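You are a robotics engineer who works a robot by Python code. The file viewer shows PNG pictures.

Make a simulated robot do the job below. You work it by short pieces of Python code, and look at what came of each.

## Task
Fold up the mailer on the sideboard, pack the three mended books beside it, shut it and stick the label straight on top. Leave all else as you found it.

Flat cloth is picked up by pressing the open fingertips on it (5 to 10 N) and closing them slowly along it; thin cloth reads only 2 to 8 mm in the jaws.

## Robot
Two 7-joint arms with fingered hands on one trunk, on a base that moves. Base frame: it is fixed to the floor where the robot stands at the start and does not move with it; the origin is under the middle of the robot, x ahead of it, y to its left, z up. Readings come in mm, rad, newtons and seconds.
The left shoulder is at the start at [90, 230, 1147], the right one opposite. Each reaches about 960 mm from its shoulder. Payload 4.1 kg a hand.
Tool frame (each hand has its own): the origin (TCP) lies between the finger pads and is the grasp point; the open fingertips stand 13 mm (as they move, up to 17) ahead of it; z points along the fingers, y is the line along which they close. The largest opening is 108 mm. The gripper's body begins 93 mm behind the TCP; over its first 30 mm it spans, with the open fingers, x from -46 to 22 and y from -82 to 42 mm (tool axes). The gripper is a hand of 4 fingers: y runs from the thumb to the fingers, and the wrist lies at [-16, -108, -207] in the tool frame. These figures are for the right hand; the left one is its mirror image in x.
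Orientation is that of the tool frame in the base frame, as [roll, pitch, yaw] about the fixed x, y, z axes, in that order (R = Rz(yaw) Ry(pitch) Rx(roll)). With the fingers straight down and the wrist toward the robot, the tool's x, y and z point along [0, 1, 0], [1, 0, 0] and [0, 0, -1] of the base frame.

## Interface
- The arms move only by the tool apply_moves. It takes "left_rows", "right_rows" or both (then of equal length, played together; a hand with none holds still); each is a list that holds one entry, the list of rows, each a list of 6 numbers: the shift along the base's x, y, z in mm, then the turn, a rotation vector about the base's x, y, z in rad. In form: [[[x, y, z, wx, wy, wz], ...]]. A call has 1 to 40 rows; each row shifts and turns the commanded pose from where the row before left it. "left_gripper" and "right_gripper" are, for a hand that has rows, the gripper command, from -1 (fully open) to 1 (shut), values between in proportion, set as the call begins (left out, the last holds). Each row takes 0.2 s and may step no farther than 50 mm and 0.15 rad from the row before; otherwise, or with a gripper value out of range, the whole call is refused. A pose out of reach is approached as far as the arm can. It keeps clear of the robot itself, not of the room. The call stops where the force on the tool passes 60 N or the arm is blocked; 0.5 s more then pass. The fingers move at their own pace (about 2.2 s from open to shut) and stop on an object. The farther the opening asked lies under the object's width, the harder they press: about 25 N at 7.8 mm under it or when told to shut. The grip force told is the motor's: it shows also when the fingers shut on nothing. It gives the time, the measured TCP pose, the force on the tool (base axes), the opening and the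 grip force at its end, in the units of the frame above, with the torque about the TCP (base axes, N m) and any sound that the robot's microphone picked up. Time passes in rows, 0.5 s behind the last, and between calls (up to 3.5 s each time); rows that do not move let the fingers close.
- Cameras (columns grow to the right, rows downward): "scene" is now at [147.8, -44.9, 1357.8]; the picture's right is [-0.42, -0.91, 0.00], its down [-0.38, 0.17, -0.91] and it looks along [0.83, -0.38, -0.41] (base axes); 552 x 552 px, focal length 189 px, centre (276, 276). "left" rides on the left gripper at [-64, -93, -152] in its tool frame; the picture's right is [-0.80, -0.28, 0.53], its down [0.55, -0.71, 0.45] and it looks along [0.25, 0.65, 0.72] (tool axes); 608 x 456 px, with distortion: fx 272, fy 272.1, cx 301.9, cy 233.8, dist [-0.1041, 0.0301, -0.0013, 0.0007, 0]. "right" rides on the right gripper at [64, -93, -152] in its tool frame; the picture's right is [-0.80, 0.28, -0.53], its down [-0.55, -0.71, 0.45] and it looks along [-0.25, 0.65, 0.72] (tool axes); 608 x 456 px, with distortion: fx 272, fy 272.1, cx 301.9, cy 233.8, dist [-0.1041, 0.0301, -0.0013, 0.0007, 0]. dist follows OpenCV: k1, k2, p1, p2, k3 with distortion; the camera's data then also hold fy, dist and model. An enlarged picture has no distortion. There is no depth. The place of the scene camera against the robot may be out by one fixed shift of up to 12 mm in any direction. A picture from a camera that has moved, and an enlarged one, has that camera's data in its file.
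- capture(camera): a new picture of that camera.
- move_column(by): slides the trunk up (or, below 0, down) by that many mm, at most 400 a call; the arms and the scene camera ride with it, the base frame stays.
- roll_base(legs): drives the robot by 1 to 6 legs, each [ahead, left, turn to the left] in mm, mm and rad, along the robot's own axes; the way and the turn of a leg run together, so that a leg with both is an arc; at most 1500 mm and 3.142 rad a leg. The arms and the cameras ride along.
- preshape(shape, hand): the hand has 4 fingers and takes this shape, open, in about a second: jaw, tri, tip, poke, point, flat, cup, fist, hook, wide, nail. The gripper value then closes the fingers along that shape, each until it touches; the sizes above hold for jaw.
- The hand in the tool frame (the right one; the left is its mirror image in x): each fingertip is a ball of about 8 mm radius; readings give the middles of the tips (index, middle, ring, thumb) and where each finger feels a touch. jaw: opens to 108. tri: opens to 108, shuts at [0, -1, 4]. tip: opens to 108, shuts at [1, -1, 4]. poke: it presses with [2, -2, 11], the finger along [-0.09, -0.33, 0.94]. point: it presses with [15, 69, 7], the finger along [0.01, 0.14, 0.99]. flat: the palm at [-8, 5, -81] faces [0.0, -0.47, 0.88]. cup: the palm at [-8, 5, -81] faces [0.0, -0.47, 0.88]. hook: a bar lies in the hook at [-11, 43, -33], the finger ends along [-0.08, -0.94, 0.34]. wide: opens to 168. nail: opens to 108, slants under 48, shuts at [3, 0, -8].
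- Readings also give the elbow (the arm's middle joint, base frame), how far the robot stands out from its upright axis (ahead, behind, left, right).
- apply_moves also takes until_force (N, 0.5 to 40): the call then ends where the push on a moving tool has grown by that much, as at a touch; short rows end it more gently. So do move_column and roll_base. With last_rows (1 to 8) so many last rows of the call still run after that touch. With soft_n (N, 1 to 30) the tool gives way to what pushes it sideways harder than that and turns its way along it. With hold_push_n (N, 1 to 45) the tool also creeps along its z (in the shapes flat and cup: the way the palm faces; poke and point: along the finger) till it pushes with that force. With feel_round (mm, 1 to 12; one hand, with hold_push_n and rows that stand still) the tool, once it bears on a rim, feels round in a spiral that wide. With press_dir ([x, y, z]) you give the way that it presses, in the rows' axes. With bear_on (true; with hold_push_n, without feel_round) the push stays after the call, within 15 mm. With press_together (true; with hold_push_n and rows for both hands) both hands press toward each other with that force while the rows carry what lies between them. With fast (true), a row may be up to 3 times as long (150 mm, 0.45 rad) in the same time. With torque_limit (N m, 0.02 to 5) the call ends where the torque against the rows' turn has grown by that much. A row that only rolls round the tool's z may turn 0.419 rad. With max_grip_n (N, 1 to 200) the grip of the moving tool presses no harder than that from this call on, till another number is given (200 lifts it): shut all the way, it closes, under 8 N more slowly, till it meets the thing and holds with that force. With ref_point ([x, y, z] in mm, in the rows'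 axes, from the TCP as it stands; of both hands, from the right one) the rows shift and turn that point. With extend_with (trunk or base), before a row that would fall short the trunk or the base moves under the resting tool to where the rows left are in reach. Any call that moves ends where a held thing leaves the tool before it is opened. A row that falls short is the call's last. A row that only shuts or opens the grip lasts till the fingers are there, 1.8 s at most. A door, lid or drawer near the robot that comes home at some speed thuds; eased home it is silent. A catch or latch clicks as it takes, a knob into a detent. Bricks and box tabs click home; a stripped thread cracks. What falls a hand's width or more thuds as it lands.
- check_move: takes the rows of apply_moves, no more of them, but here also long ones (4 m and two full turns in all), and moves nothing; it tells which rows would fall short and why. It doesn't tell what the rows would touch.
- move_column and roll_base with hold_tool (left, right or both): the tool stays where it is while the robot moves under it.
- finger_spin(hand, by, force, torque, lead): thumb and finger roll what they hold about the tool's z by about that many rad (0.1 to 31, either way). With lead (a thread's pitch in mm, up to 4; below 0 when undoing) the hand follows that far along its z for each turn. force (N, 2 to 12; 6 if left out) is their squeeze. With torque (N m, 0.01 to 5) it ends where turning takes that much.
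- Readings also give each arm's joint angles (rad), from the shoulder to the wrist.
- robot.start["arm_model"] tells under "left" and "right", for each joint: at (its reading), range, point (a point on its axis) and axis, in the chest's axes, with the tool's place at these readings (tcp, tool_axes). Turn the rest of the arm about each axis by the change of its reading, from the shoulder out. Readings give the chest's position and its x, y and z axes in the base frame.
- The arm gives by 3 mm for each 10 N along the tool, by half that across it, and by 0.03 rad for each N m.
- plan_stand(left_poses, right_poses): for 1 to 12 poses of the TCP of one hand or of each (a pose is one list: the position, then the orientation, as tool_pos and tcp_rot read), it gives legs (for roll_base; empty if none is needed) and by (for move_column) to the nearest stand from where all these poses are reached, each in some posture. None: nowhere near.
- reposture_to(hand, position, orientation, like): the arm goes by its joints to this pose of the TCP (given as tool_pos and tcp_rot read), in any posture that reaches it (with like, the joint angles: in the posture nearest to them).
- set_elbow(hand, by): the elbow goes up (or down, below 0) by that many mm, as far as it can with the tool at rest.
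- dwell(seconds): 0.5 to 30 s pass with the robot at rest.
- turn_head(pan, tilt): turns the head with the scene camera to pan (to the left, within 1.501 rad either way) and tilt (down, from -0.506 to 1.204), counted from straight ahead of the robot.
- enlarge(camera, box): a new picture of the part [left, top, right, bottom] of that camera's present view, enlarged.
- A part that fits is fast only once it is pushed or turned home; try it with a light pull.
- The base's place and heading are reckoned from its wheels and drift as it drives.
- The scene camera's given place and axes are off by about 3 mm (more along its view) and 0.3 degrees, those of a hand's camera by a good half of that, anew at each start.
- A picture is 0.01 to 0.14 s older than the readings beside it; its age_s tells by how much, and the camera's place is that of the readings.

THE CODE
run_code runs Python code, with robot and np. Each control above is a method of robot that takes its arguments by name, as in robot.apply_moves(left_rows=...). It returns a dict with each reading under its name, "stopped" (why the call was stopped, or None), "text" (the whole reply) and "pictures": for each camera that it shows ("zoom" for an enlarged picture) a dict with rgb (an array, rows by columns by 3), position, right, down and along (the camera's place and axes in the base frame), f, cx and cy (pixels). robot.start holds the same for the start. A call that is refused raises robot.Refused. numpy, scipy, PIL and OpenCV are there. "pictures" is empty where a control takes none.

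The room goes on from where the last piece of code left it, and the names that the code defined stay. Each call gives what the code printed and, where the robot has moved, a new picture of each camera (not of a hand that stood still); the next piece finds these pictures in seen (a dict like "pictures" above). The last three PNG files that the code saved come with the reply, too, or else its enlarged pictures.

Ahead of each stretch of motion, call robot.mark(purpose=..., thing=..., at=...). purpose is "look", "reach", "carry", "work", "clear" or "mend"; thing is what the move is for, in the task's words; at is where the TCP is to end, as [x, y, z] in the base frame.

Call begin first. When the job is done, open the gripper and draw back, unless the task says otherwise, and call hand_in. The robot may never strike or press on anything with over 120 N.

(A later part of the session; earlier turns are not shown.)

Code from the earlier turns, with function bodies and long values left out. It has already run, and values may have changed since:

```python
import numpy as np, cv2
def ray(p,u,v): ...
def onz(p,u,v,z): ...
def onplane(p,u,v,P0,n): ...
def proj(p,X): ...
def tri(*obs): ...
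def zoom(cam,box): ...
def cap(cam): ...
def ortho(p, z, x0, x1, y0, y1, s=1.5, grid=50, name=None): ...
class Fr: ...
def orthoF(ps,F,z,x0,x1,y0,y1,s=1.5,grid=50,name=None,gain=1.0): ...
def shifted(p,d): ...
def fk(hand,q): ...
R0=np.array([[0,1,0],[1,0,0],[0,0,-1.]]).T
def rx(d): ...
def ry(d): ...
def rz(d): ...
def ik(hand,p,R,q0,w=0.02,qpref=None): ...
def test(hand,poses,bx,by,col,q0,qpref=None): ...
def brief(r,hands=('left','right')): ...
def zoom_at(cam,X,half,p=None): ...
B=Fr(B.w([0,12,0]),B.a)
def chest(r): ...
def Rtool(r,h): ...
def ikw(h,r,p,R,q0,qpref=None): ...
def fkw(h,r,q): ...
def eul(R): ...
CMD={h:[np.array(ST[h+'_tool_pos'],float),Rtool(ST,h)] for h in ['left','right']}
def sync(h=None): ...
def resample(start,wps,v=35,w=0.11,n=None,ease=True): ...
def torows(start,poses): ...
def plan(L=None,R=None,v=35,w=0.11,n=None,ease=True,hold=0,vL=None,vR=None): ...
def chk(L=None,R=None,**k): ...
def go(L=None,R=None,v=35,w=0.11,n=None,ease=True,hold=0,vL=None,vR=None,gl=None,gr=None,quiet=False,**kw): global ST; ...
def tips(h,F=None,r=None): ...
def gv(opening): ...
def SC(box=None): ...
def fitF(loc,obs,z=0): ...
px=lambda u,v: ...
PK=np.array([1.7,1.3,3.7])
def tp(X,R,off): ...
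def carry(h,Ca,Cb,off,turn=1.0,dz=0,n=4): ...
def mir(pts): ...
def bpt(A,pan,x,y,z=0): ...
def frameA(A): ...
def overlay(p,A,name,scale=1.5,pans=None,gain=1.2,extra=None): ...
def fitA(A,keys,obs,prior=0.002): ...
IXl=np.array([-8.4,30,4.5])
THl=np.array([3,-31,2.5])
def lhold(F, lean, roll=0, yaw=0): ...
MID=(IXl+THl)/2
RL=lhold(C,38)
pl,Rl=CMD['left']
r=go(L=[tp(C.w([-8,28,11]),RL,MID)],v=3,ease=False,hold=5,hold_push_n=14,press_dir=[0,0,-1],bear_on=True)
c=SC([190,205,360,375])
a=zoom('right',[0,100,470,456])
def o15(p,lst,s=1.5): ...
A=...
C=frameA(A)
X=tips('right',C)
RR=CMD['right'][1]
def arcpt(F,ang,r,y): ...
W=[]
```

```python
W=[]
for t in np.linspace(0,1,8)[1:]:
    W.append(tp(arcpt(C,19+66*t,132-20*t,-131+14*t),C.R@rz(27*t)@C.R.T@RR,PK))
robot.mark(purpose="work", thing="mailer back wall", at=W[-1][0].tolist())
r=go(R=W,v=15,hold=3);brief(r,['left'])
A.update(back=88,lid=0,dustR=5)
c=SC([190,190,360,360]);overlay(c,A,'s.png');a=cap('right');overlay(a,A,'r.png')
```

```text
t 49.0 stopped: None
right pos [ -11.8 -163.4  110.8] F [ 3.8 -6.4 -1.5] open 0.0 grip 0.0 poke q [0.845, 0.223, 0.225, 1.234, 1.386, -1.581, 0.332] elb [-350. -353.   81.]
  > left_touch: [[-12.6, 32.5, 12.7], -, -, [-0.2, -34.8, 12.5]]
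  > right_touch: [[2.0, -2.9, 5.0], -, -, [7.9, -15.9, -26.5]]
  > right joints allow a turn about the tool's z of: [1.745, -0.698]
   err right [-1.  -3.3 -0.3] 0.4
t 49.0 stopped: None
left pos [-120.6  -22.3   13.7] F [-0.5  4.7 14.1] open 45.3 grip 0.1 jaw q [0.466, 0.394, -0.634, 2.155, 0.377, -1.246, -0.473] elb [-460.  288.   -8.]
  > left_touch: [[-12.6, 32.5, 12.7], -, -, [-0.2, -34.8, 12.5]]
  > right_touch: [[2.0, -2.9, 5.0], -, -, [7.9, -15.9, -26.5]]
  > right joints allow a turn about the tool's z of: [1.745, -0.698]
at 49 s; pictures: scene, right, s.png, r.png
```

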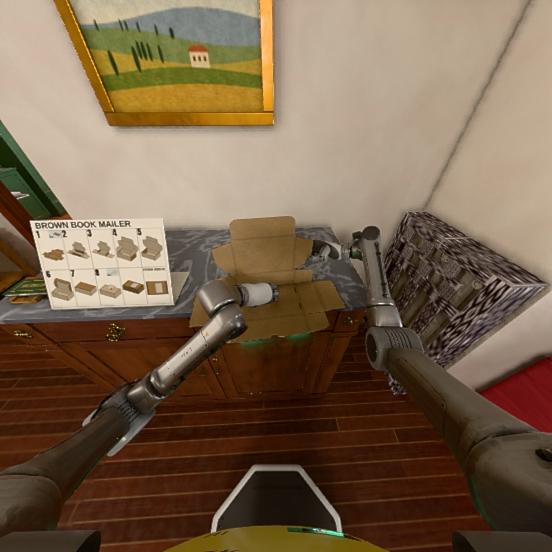

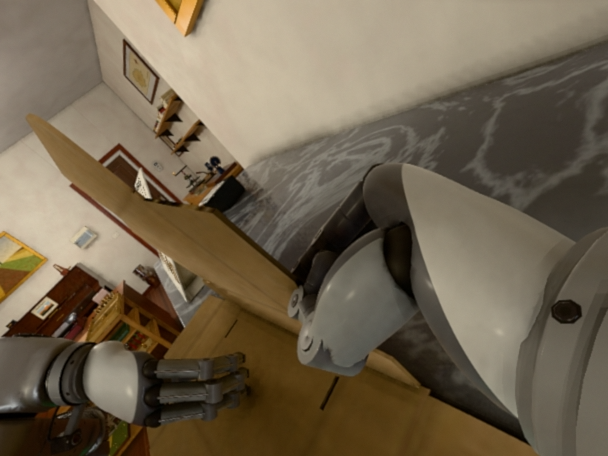

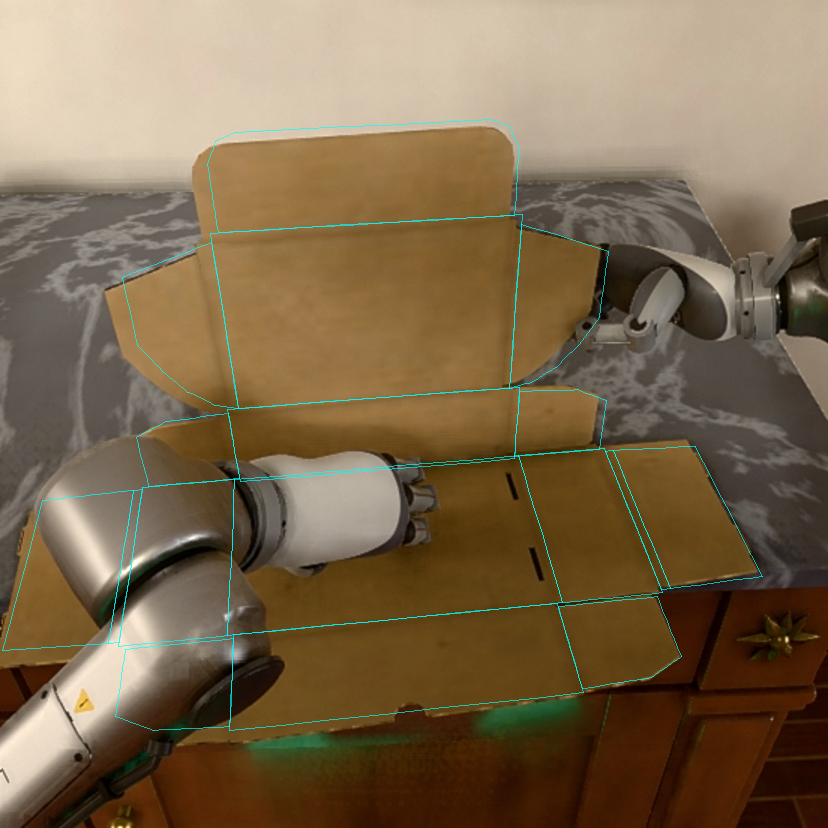

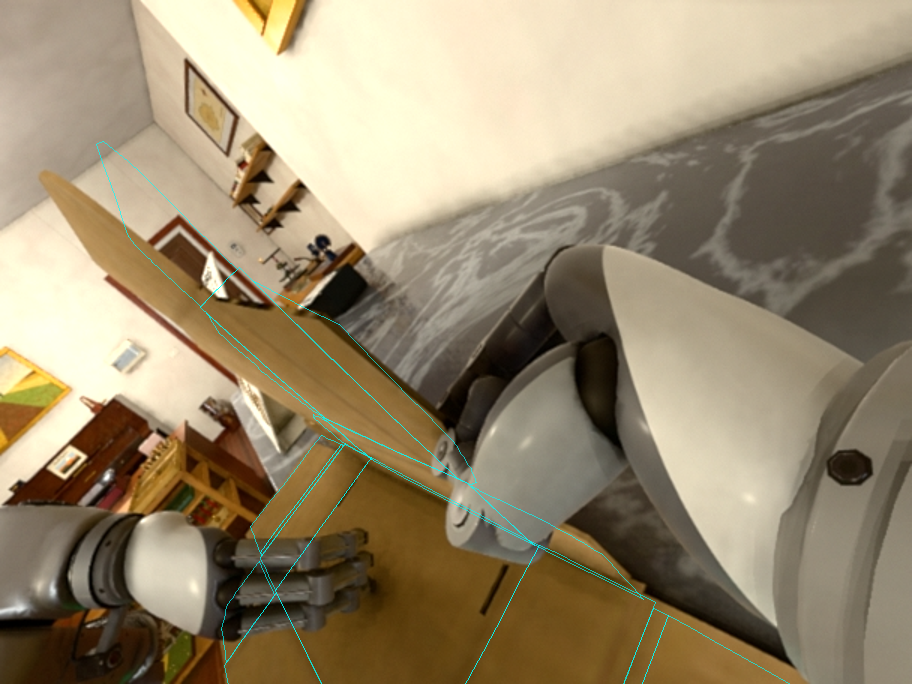

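```python
b=cap('left')
A=fitA(A,['x','y','yaw','back','lid','dustR','tuck'],o15(c,[(105,289,'dustL',(269,168)),(196,243,'lid',(298,105)),(510,386,'lid',(151,-105)),(600,249,'dustR',(269,-168)),(599,397,'earBR',(131,-185)),(689,440,'inR',(71,-267)),(761,568,'inR',(-71,-267)),(512,486,'base',(40.5,-109.4)),(536,564,'base',(-40.5,-109.4)),(584,692,'front',(-150,-113)),(231,740,'front',(-150,113)),(487,126,'tuck',(365,-80)),(221,143,'tuck',(365,80))])+o15(a,[(42,171,'tuck',(363,-88)),(493,590,'base',(40.5,-109.4))]))
overlay(c,A,'s.png');overlay(a,A,'r.png');overlay(b,A,'l.png')
C=frameA(A);print(tips('right',C),tips('left',C))
```

```text
{'x': -112.6, 'y': -45.6, 'yaw': 7.7, 'back': 88.7, 'lid': 2.9, 'dustR': -3.2, 'tuck': 2.9} res [3.7 3.2 6.1 0.3 1.7 2.9 2.8 0.9 1.2 0.7 0.8 3.5 3.9 4.7 2.1]
[[  84.9 -124.8  111.2]
 [  98.5 -180.2  116.5]
 [  98.5 -193.4  103.8]
 [  93.8 -169.3  130.3]] [[-5.9 -6.9  9.8]
 [ 8.9 -4.  20.6]
 [19.7 -1.6 33.3]
 [-3.6 54.9 10.4]]
at 49 s; pictures: s.png, r.png, l.png
```

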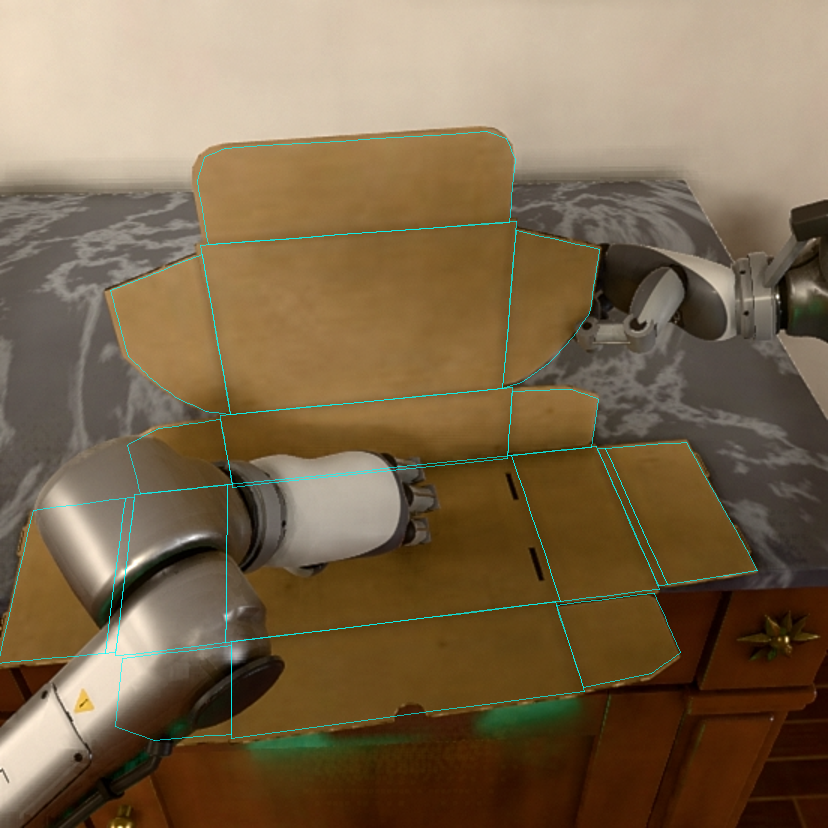

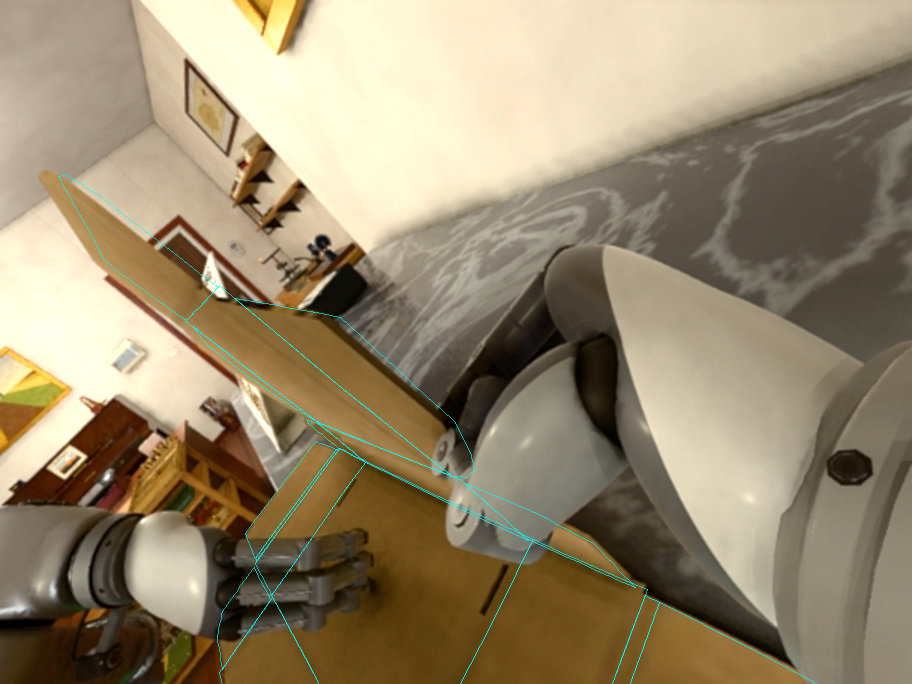

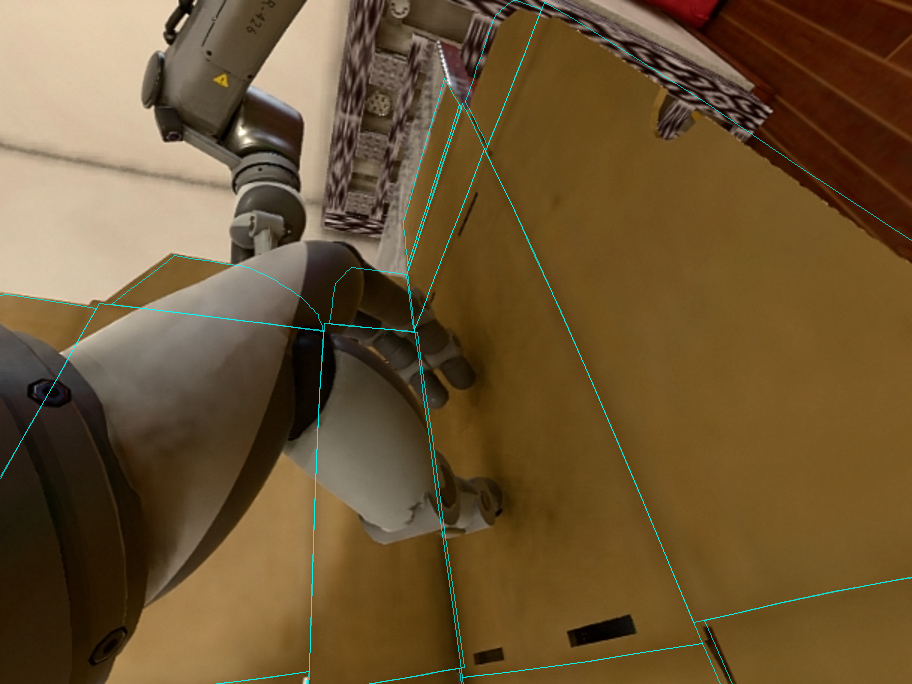

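```python
RR=CMD['right'][1]
def pushpt(ang): return bpt({**A,'back':ang,'lid':5,'dustR':7},'dustR',190,-134,-11)
RR3=C.R@rz(8)@C.R.T@RR
W=[tp(pushpt(89),RR3,PK),tp(pushpt(98),RR3,PK),tp(pushpt(106),RR3,PK)]
robot.mark(purpose="work", thing="mailer back wall", at=W[-1][0].tolist())
r=go(R=W,v=9,hold=3);brief(r,['left'])
A2={**A,'back':106,'lid':5,'dustR':7}
c=SC([190,190,360,360]);overlay(c,A2,'s.png');a=cap('right');overlay(a,A2,'r.png')
```

```text
t 51.5 stopped: None
right pos [ -45.2 -178.7  107. ] F [ 1.5 -1.9  0.6] open 0.0 grip 0.1 poke q [0.833, 0.253, 0.222, 1.239, 1.473, -1.712, 0.3] elb [-354. -366.   79.]
  > left_touch: [[-13.1, 33.2, 13.1], -, -, [-0.6, -34.9, 12.1]]
  > right_touch: [[2.3, -5.6, 6.8], -, -, -]
  > right joints allow a turn about the tool's z of: [1.92, -0.698]
   err right [ 0.3 -1.8 -0.7] 0.6
t 51.5 stopped: None
left pos [-121.4  -23.    13.3] F [ 1.5  0.9 15.6] open 46.4 grip 6.8 jaw q [0.464, 0.393, -0.635, 2.154, 0.375, -1.239, -0.476] elb [-461.  288.   -8.]
  > left_touch: [[-13.1, 33.2, 13.1], -, -, [-0.6, -34.9, 12.1]]
  > right_touch: [[2.3, -5.6, 6.8], -, -, -]
  > right joints allow a turn about the tool's z of: [1.92, -0.698]
at 51 s; pictures: scene, right, s.png, r.png
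```

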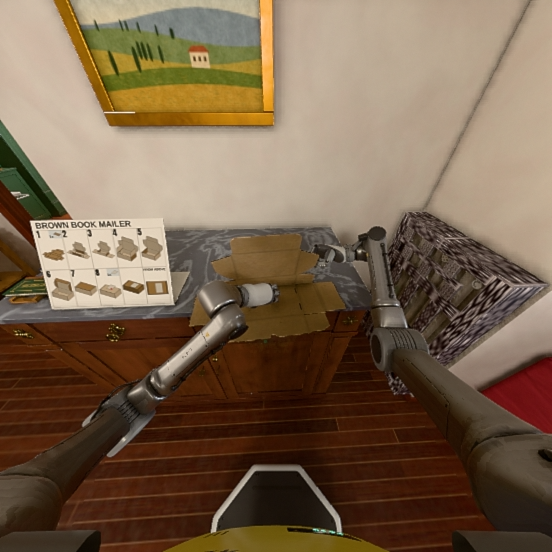

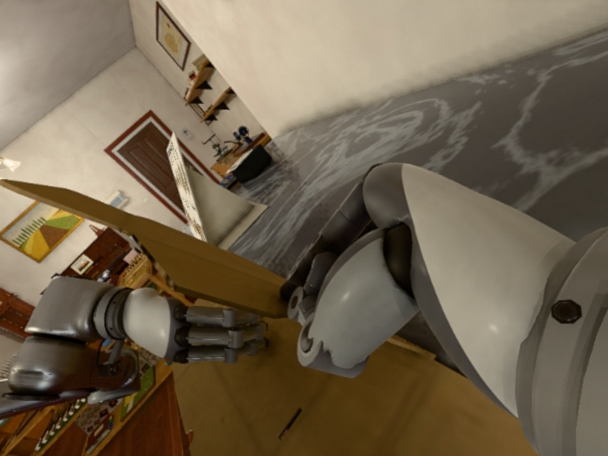

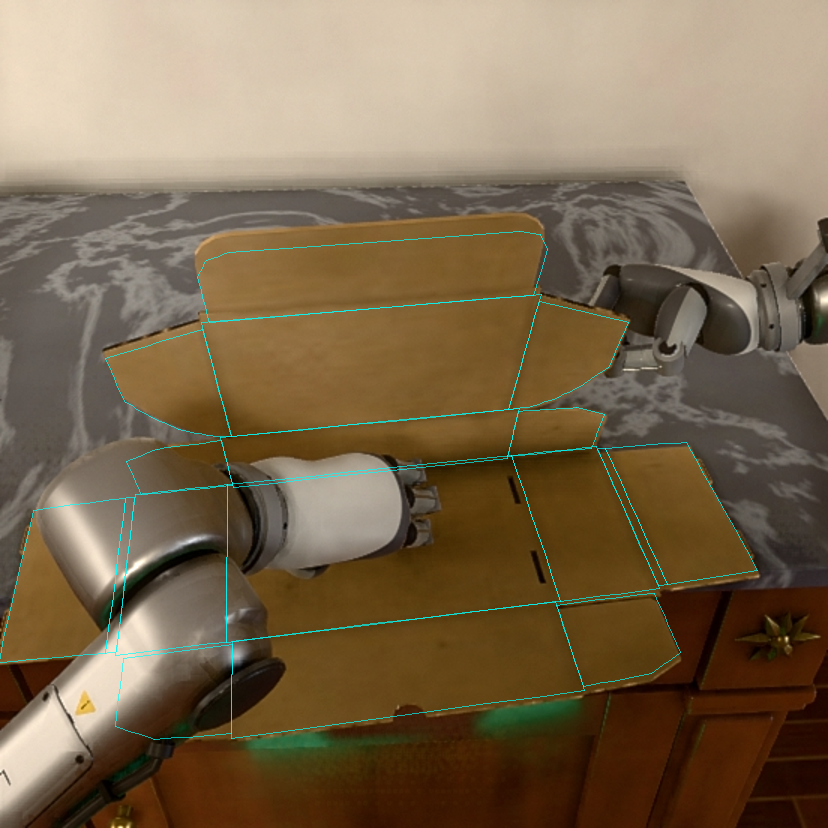

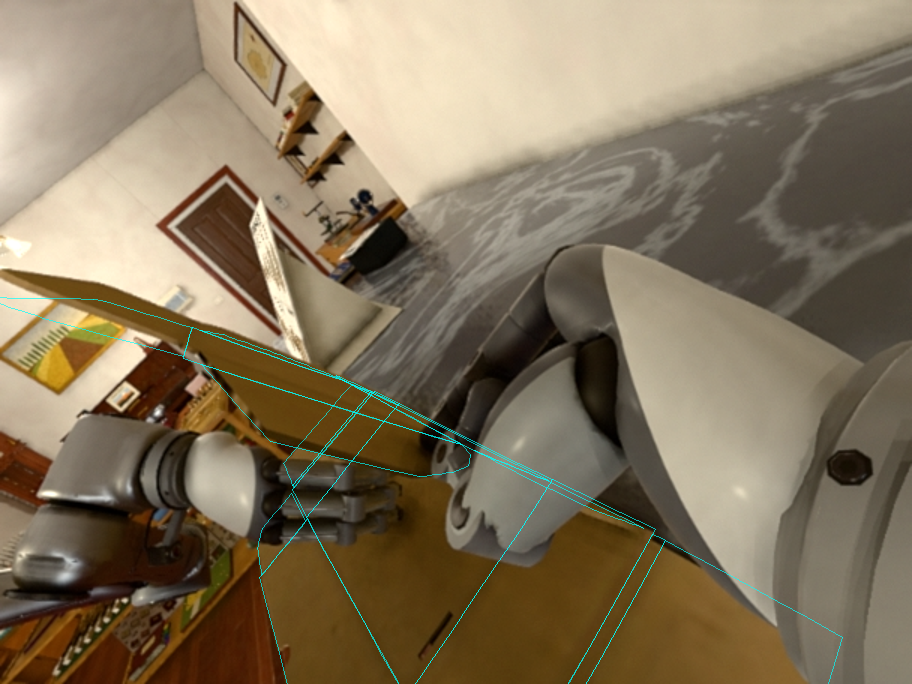

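```python
A2=fitA({**A2,'tuck':0},['x','y','yaw','back','lid','dustR'],o15(c,[(103,353,'dustL',(269,168)),(199,315,'lid',(298,105)),(511,408,'lid',(151,-105)),(628,317,'dustR',(269,-168)),(604,413,'earBR',(131,-185)),(692,443,'inR',(71,-267)),(760,574,'inR',(-71,-267)),(514.5,490,'base',(40.5,-109.4)),(538,567,'base',(-40.5,-109.4)),(584,692,'front',(-150,-113)),(231,740,'front',(-150,113))])+o15(a,[(435,635,'base',(40.5,-109.4))]))
W=[tp(pushpt(90),RR3,PK),tp(pushpt(72)+C.R@[0,-6,0],RR3,PK)]
robot.mark(purpose="clear", thing="mailer back wall", at=W[-1][0].tolist())
r=go(R=W,v=14)
A3={**A2,'back':88,'lid':0,'dustR':0}
c=SC([190,190,360,360]);overlay(c,A3,'s.png');a=cap('right');overlay(a,A3,'r.png')
```

```text
{'x': -130.4, 'y': -47.6, 'yaw': 7.5, 'back': 91.1, 'lid': 19.5, 'dustR': 6.6} res [ 1.   0.8  2.2  0.   2.8 12.1 12.6 10.6 11.6 15.  13.9 62.8]
t 53.9 stopped: None
right pos [  20.  -175.1  102.4] F [ 0.9 -0.1  0.8] open 0.0 grip 0.1 poke q [1.133, 0.311, 0.192, 0.606, 1.454, -1.646, -0.023] elb [-294. -353.  190.]
  > left_touch: [[-11.9, 30.0, 12.3], -, -, [-0.7, -33.8, 12.6]]
  > right_touch: [[4.9, -1.8, 6.7], -, -, -]
  > right joints allow a turn about the tool's z of: [1.222, 0.0]
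   err right [-1.  -1.1 -2.7] 0.6
at 54 s; pictures: scene, right, s.png, r.png
```

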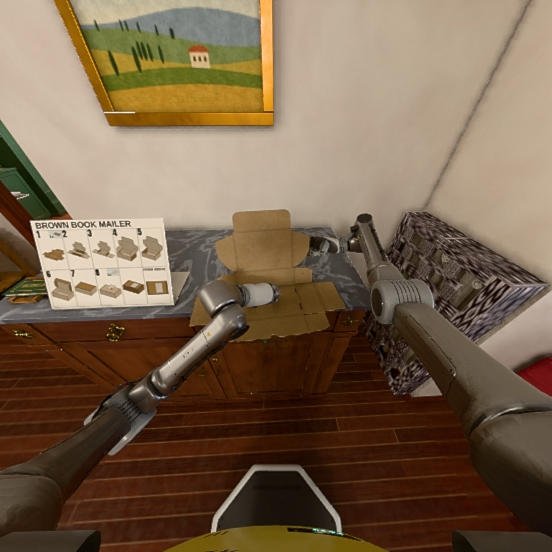

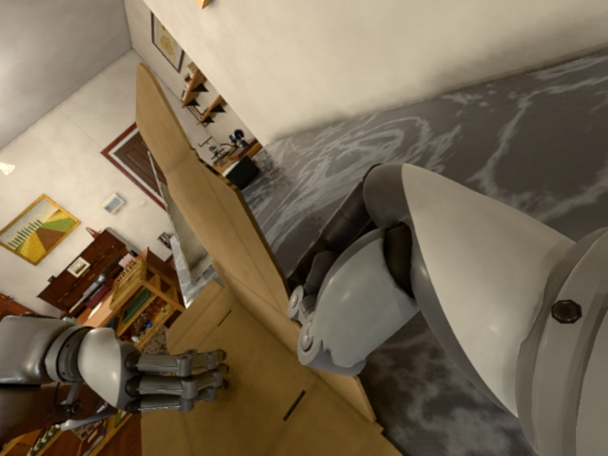

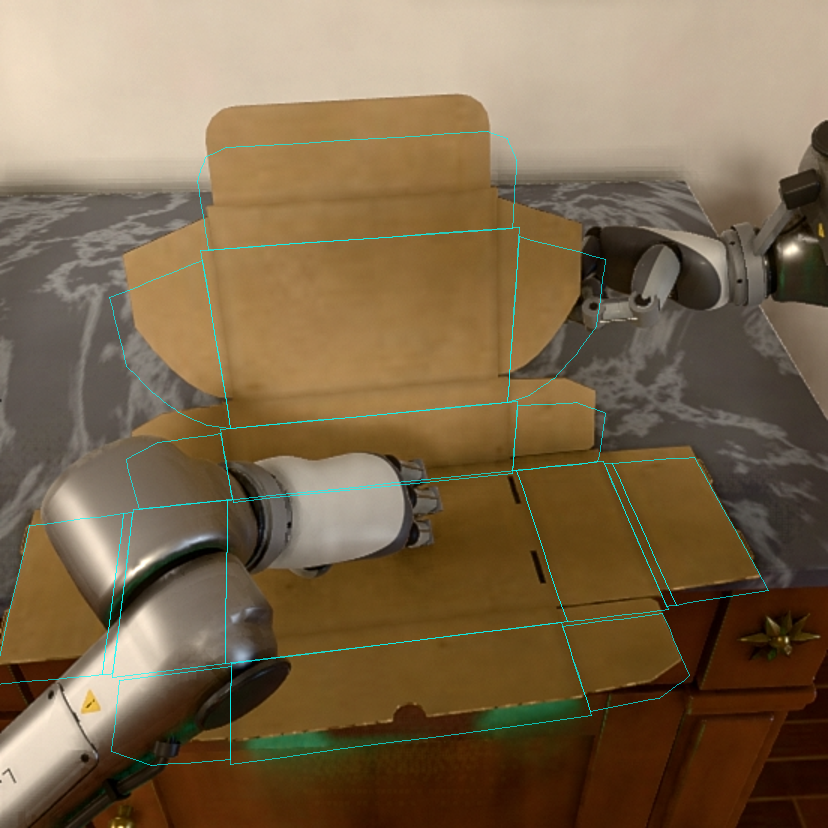

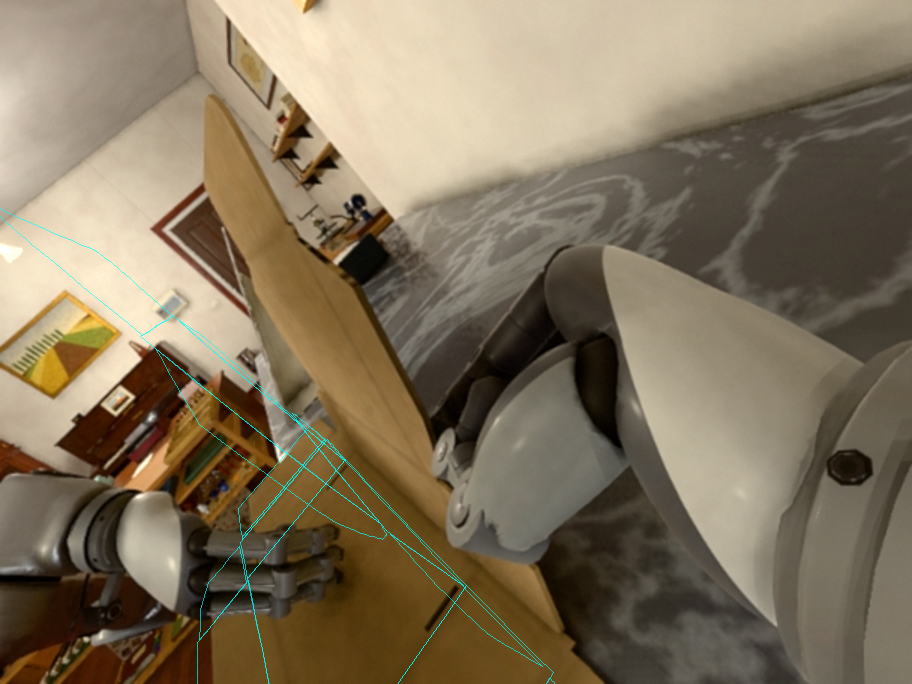

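```python
A=fitA({**A,'back':73,'lid':0,'tuck':0},['x','y','yaw','back','lid','dustR','tuck'],o15(c,[(123,257,'dustL',(269,168)),(206,206,'lid',(298,105)),(498,376,'lid',(151,-105)),(582,223,'dustR',(269,-168)),(595,391,'earBR',(131,-185)),(692,446,'inR',(71,-267)),(760,577,'inR',(-71,-267)),(515,490,'base',(40.5,-109.4)),(538.5,567,'base',(-40.5,-109.4)),(584,692,'front',(-150,-113)),(231,740,'front',(-150,113)),(460,94,'tuck',(365,-80)),(235,106,'tuck',(365,80))])+o15(a,[(441,608,'base',(-40.5,-109.4))][:0]+[(212,95,'tuck',(363,-88)),(357,283,'dustR',(269,-168,-3))]))
r=robot.dwell(seconds=1.5);ST=r;brief(r)
overlay(c,A,'s.png');overlay(a,A,'r.png')
```

```text
{'x': -114.1, 'y': -46.0, 'yaw': 7.2, 'back': 71.6, 'lid': 1.2, 'dustR': 6.6, 'tuck': -0.3} res [1.6 2.7 1.  2.  0.4 2.3 1.8 1.  0.8 1.5 1.  1.9 2.3 0.8 2.3]
t 55.4 stopped: None
left pos [-121.6  -23.4   13.5] F [-1.4  0.2 14.3] open 43.5 grip 0.2 jaw q [0.469, 0.389, -0.641, 2.152, 0.367, -1.255, -0.469] elb [-458.  283.   -8.]
right pos [  19.8 -174.8  102.4] F [ 1.6 -0.8 -0.5] open 0.0 grip 0.0 poke q [1.131, 0.311, 0.192, 0.609, 1.454, -1.648, -0.021] elb [-296. -354.  186.]
  > left_touch: [[-11.8, 30.2, 11.9], -, -, [-0.6, -33.7, 12.4]]
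  > right_touch: [[5.4, -1.5, 7.6], -, -, -]
at 55 s; pictures: scene, s.png, r.png
```

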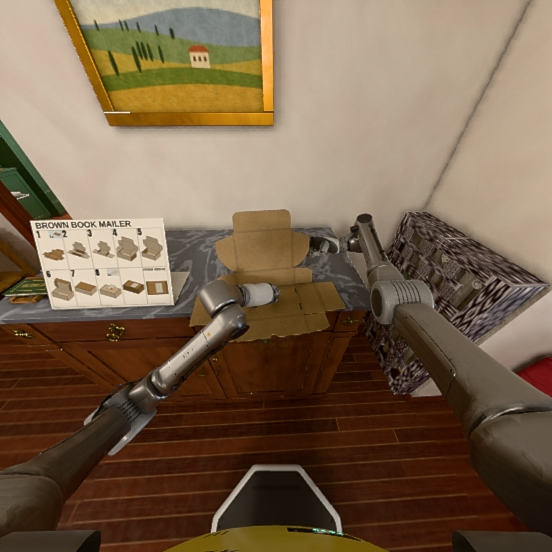

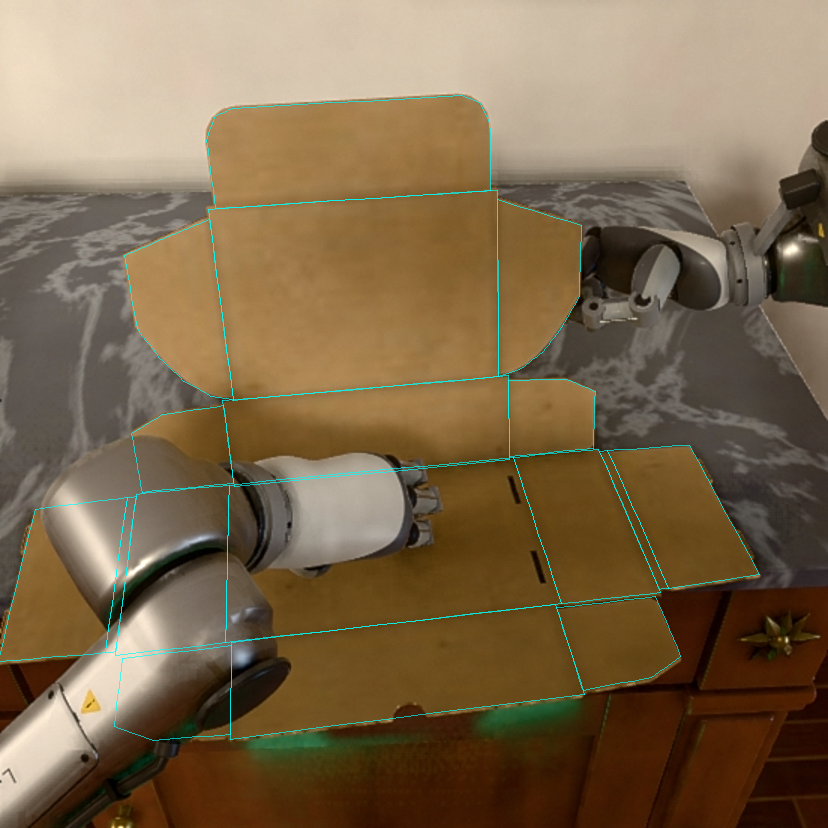

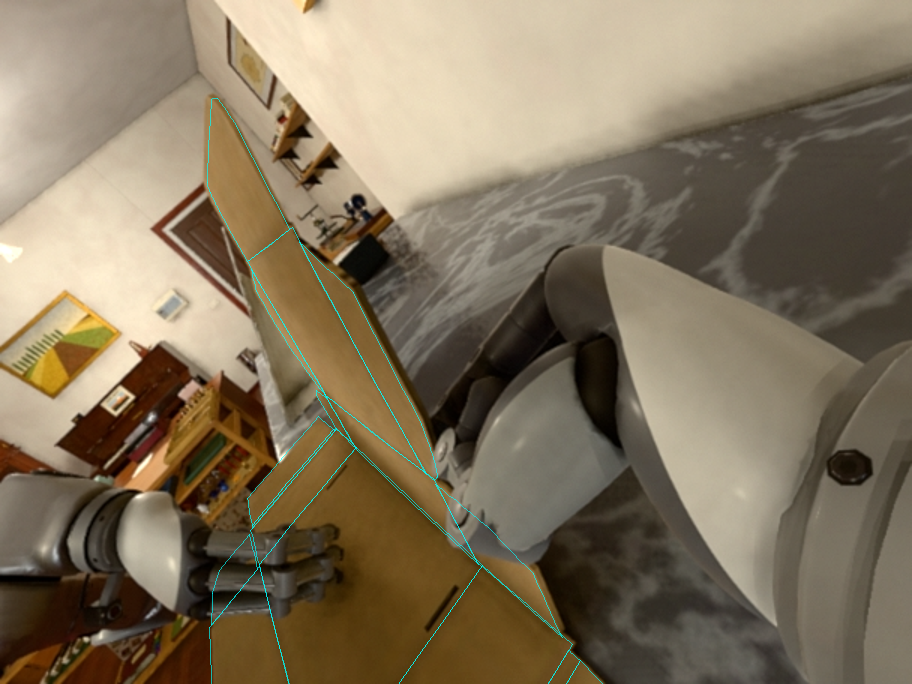

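```python
C=frameA(A)
RRb=C.R@rz(10)@rx(72)@R0
W=[tp(pushpt(62)+C.R@[0,-3,0],C.R@rz(20)@rx(72)@R0,PK),tp(pushpt(50),RRb,PK)]
robot.mark(purpose="clear", thing="mailer back wall", at=W[-1][0].tolist())
r=go(R=W,v=12,hold=5)
A3={**A,'back':50,'lid':0,'dustR':3}
c=SC([190,190,360,360]);overlay(c,A3,'s.png');a=cap('right');overlay(a,A3,'r.png')
```

```text
t 58.5 stopped: None
right pos [  52.  -166.1   83.6] F [ 0.5 -1.1 -0.6] open 0.0 grip 0.0 poke q [0.908, 0.225, 0.211, 1.03, 1.306, -1.375, 0.251] elb [-338. -345.  103.]
  > left_touch: [[-11.7, 29.6, 12.1], -, -, [-0.9, -34.6, 12.5]]
  > right joints allow a turn about the tool's z of: [1.396, -0.524]
   err right [-1.3 -1.   0.3] 0.3
at 59 s; pictures: scene, right, s.png, r.png
```

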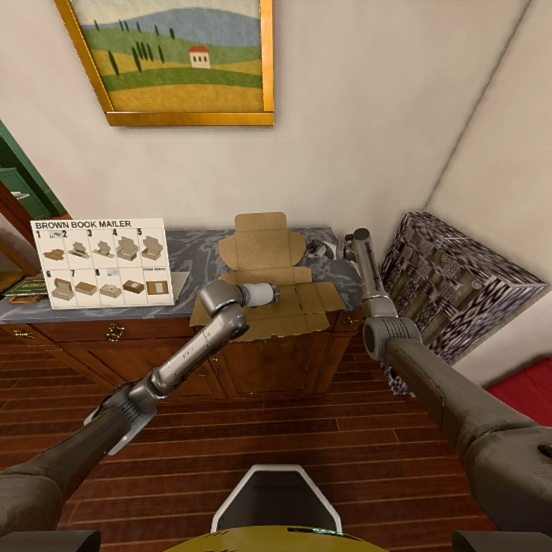

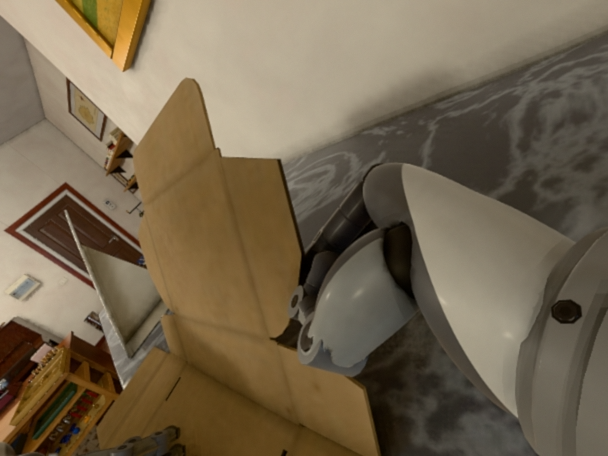

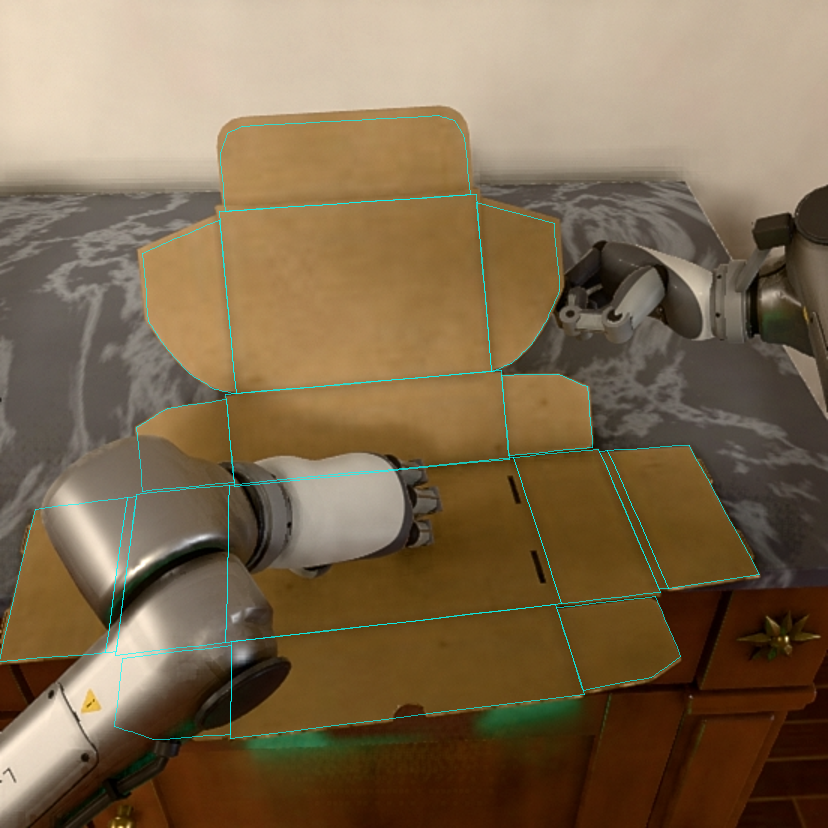

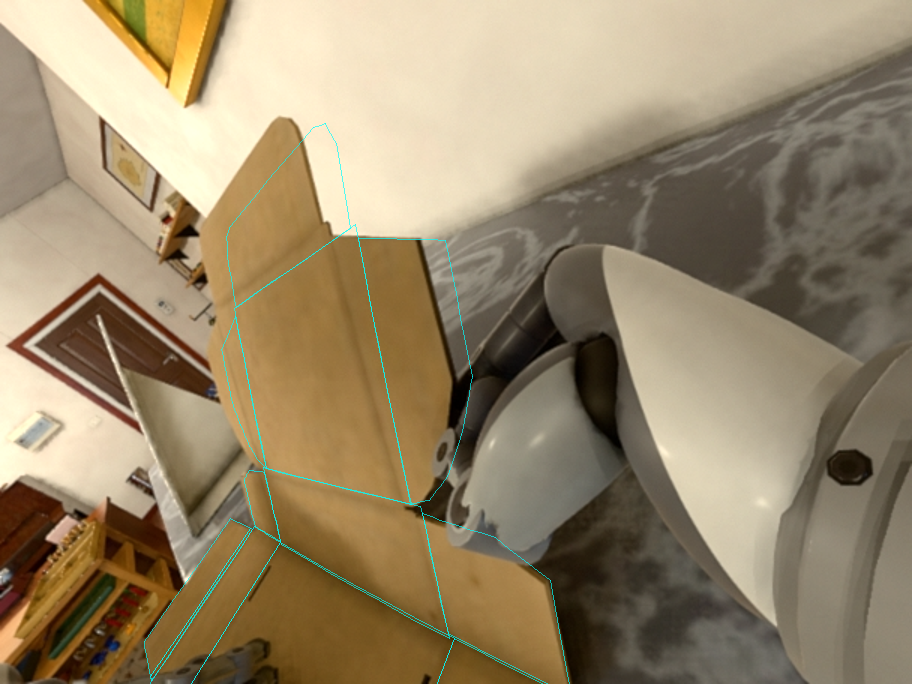

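```python
A=fitA({**A,'back':54},['back','lid','dustR','tuck'],o15(c,[(137,250,'dustL',(269,168)),(216,206,'lid',(298,105)),(493,371,'lid',(151,-105)),(558,218,'dustR',(269,-168)),(590,386,'earBR',(131,-185)),(445,106,'tuck',(365,-80)),(243,117,'tuck',(365,80))])+o15(a,[(283,118,'tuck',(363,-88)),(416,240,'dustR',(269,-168)),(324,223,'lid',(298,-105)),(404,507,'lid',(151,-105)),(547,581,'earBR',(131,-185))]))
def inpanel(A,pan,X):
    o=bpt(A,pan,0,0,0);M=np.array([bpt(A,pan,1,0,0)-o,bpt(A,pan,0,1,0)-o,bpt(A,pan,0,0,1)-o]);return (np.atleast_2d(X)-o)@M.T
print(inpanel(A,'dustR',B.w(tips('right'))))
z1=zoom('right',[250,220,370,310]);z2=zoom('scene',[290,230,330,270])
```

```text
{'back': 53.3, 'lid': 2.3, 'dustR': 3.2, 'tuck': -2.3} res [1.2 1.1 0.4 2.4 1.4 2.2 2.3 1.2 0.5 0.7 0.7 1.6]
[[ 188.8 -136.5  -11.6]
 [ 196.7 -190.9  -16.5]
 [ 185.  -203.7  -22.4]
 [ 207.4 -179.6   -6.2]]
at 59 s; pictures: 095_zoom.png, 096_zoom.png
```

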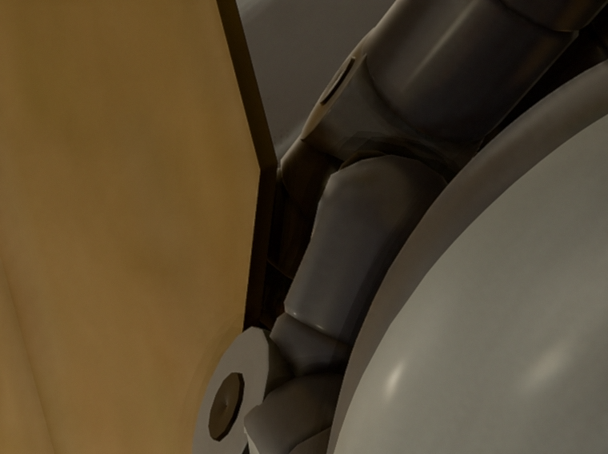

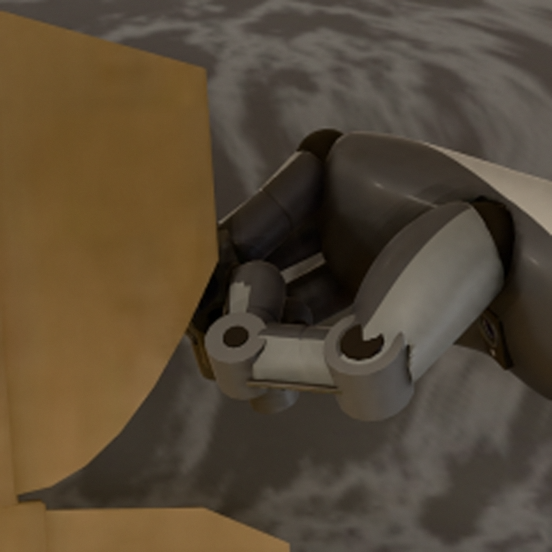

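```python
RF=C.R@rz(-50)@rx(72)@R0
W=[tp(pushpt(36),C.R@rx(72)@R0,PK),tp(pushpt(33)+C.R@[-5,-75,10],C.R@rz(-5)@rx(68)@R0,PK),tp(C.w([60,-235,100]),C.R@rz(-20)@rx(65)@R0,PK),tp(C.w([-120,-150,70]),C.R@rz(-42)@rx(68)@R0,PK),tp(C.w([-185,-85,20]),RF,PK),tp(C.w([-185,-75,-32]),RF,PK)]
chk(R=W,v=[12,25,40,40,35,30])
```

```text
20 rows; every row is in reach
right fingertips at the last pose, as now bent (base frame): [[483.0, -455.0, 981.0], [456.0, -504.0, 987.0], [447.0, -514.0, 973.0], [462.0, -493.0, 1000.0]]
at 59 s; pictures: scene
```

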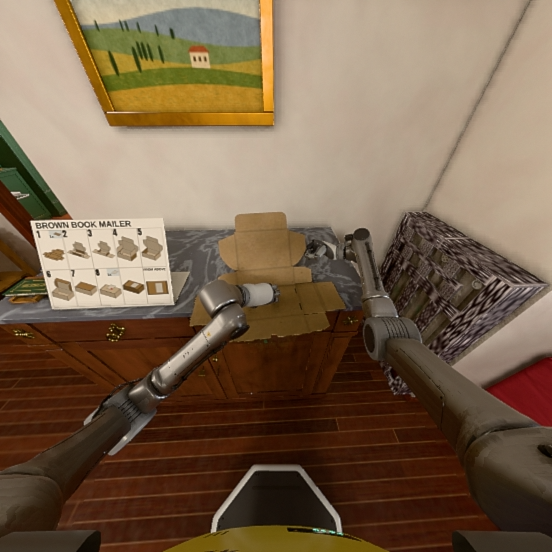

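```python
robot.mark(purpose="reach", thing="mailer front wall", at=W[-1][0].tolist())
r=go(R=W,v=[12,25,40,40,35,30])
A3={**A,'back':35,'lid':0,'dustR':2}
c=SC([190,190,360,360]);overlay(c,A3,'s.png');a=cap('right');overlay(a,A3,'r.png')
print(tips('right',C))
```

```text
t 63.5 stopped: None
right pos [-293.4 -144.4  -34.3] F [ 0.2  0.2 -1.1] open 0.0 grip 0.1 poke q [-0.398, 0.216, -0.691, 2.182, -0.853, -0.597, 2.182] elb [-806. -356.  -55.]
  > left_touch: [[-13.6, 30.5, 12.4], -, -, [-1.4, -33.4, 12.7]]
  > right joints allow a turn about the tool's z of: [1.047, -0.349]
   err right [-1.5  1.3 -1.8] 0.4
[[-188.   -71.5  -32.8]
 [-232.2 -105.6  -28.2]
 [-244.8 -110.2  -40.7]
 [-222.8  -98.2  -13.9]]
at 64 s; pictures: scene, right, s.png, r.png
```

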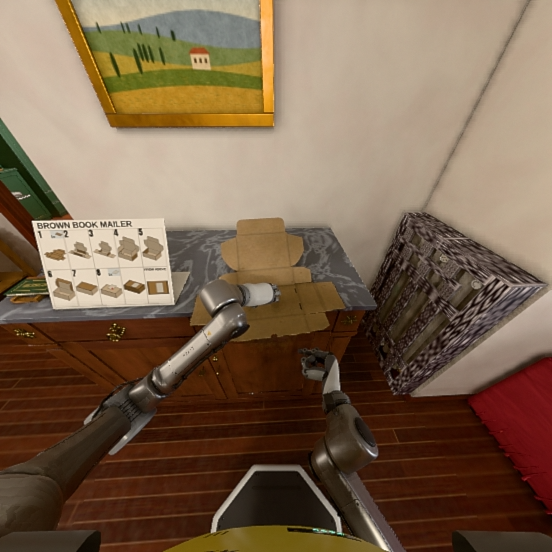

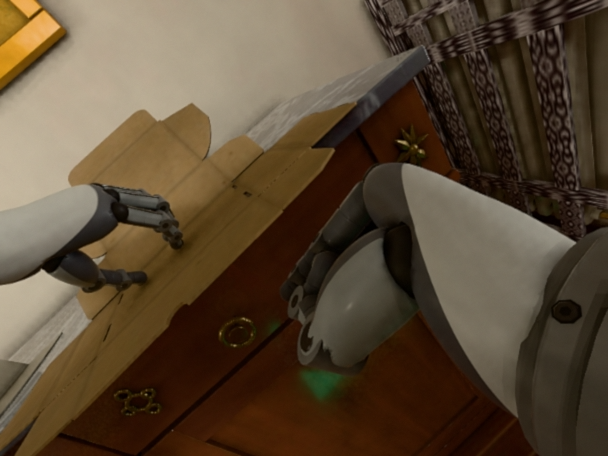

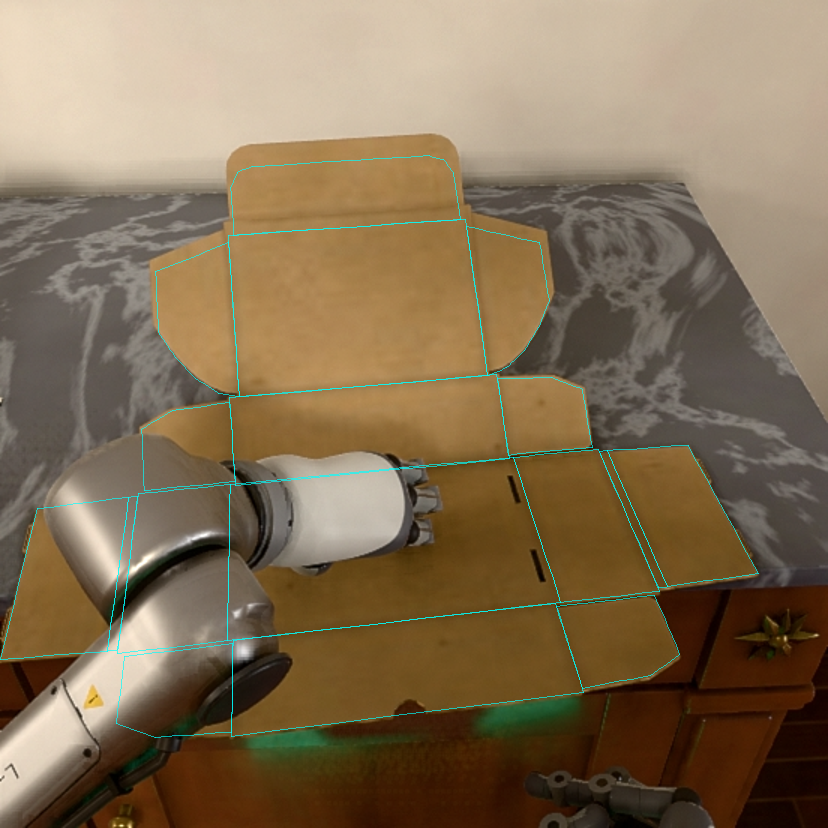

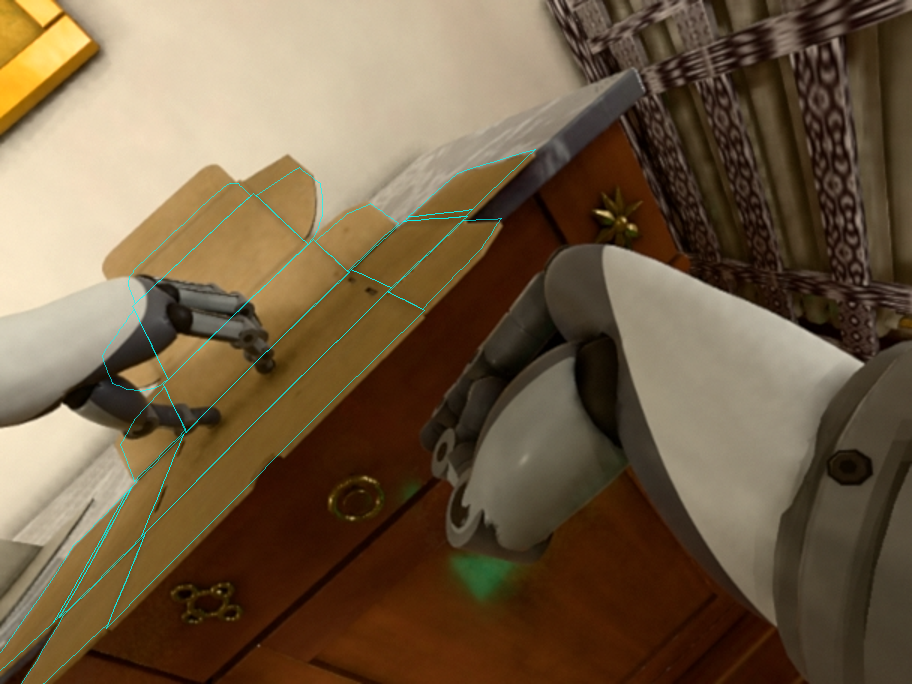

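```python
A=fitA({**A,'back':40},['back','lid','dustR','tuck'],o15(c,[(149,263,'dustL',(269,168)),(223,222,'lid',(298,105)),(488,373,'lid',(151,-105)),(547,231,'dustR',(269,-168)),(586,387,'earBR',(131,-185)),(437,133,'tuck',(365,-80)),(247,145,'tuck',(365,80))])+o15(a,[(215,165,'tuck',(363,-88)),(289,155,'dustR',(269,-168)),(371,203,'earBR',(131,-185))]))
sync('left');pl,Rl=CMD['left']
RL=lhold(C,2)
W=[(pl+[0,0,8],Rl),tp(C.w([24,42,20]),RL,MID),tp(C.w([24,42,13]),RL,MID)]
robot.mark(purpose="work", thing="mailer base", at=W[-1][0].tolist())
r=go(L=W,v=[8,25,7],w=0.13)
r=go(L=[tp(C.w([24,42,10]),RL,MID)],v=3,ease=False,hold=5,hold_push_n=22,press_dir=[0,0,-1],bear_on=True)
print(tips('left',C))
```

```text
{'back': 38.6, 'lid': 5.6, 'dustR': 2.2, 'tuck': -5.4} res [1.4 1.3 1.1 2.1 2.5 4.6 2.3 7.6 1.4 2.3]
t 64.7 stopped: stopped in row 4 (left hand): the held thing left the tool; the commanded pose is now the measured one
left pos [-117.1  -16.8   16. ] F [-0.3 -0.6  0.4] open 45.1 grip 0.2 jaw q [0.532, 0.408, -0.595, 2.114, 0.524, -1.326, -0.424] elb [-437.  288.    9.]
  > left joints allow a turn about the tool's z of: [4.538, -1.047]
  > stopped in row 4 (left hand): the held thing left the tool; the commanded pose is now the measured one
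   err left [-24.2 -15.8  -0.6] 28.9
t 68.2 stopped: None
left pos [-93.6  -5.6  11.6] F [-5.8 -4.  23.3] open 44.4 grip 0.0 jaw q [0.738, 0.405, -0.443, 1.784, 1.028, -1.536, -0.337] elb [-370.  275.   63.]
  > left_touch: [[-13.8, 29.3, 12.9], -, -, [-1.9, -32.9, 13.1]]
  > left joints allow a turn about the tool's z of: [2.967, -2.094]
   err left [-0.7 -4.6 -2. ] 0.2
[[21.6  8.8  7.8]
 [41.2  9.1  8.3]
 [57.9 13.2 12.2]
 [22.1 66.8  8.9]]
at 68 s; pictures: scene, left
```

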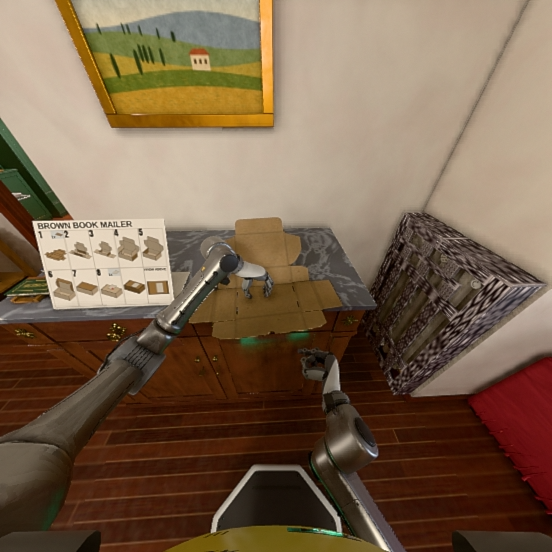

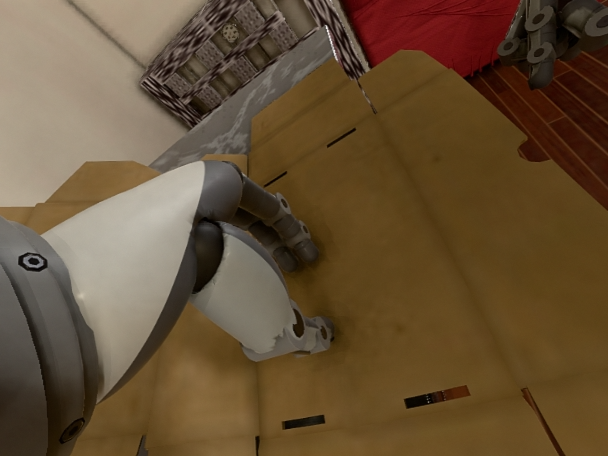

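```python
def look(A,box=[190,190,360,360],cams=('right',)):
    global c,a,b
    c=SC(box);overlay(c,A,'s.png')
    if 'right' in cams: a=cap('right');overlay(a,A,'r.png')
    if 'left' in cams: b=cap('left');overlay(b,A,'l.png')
look(A,cams=('right','left'))
```

```text
at 68 s; pictures: s.png, r.png, l.png
```

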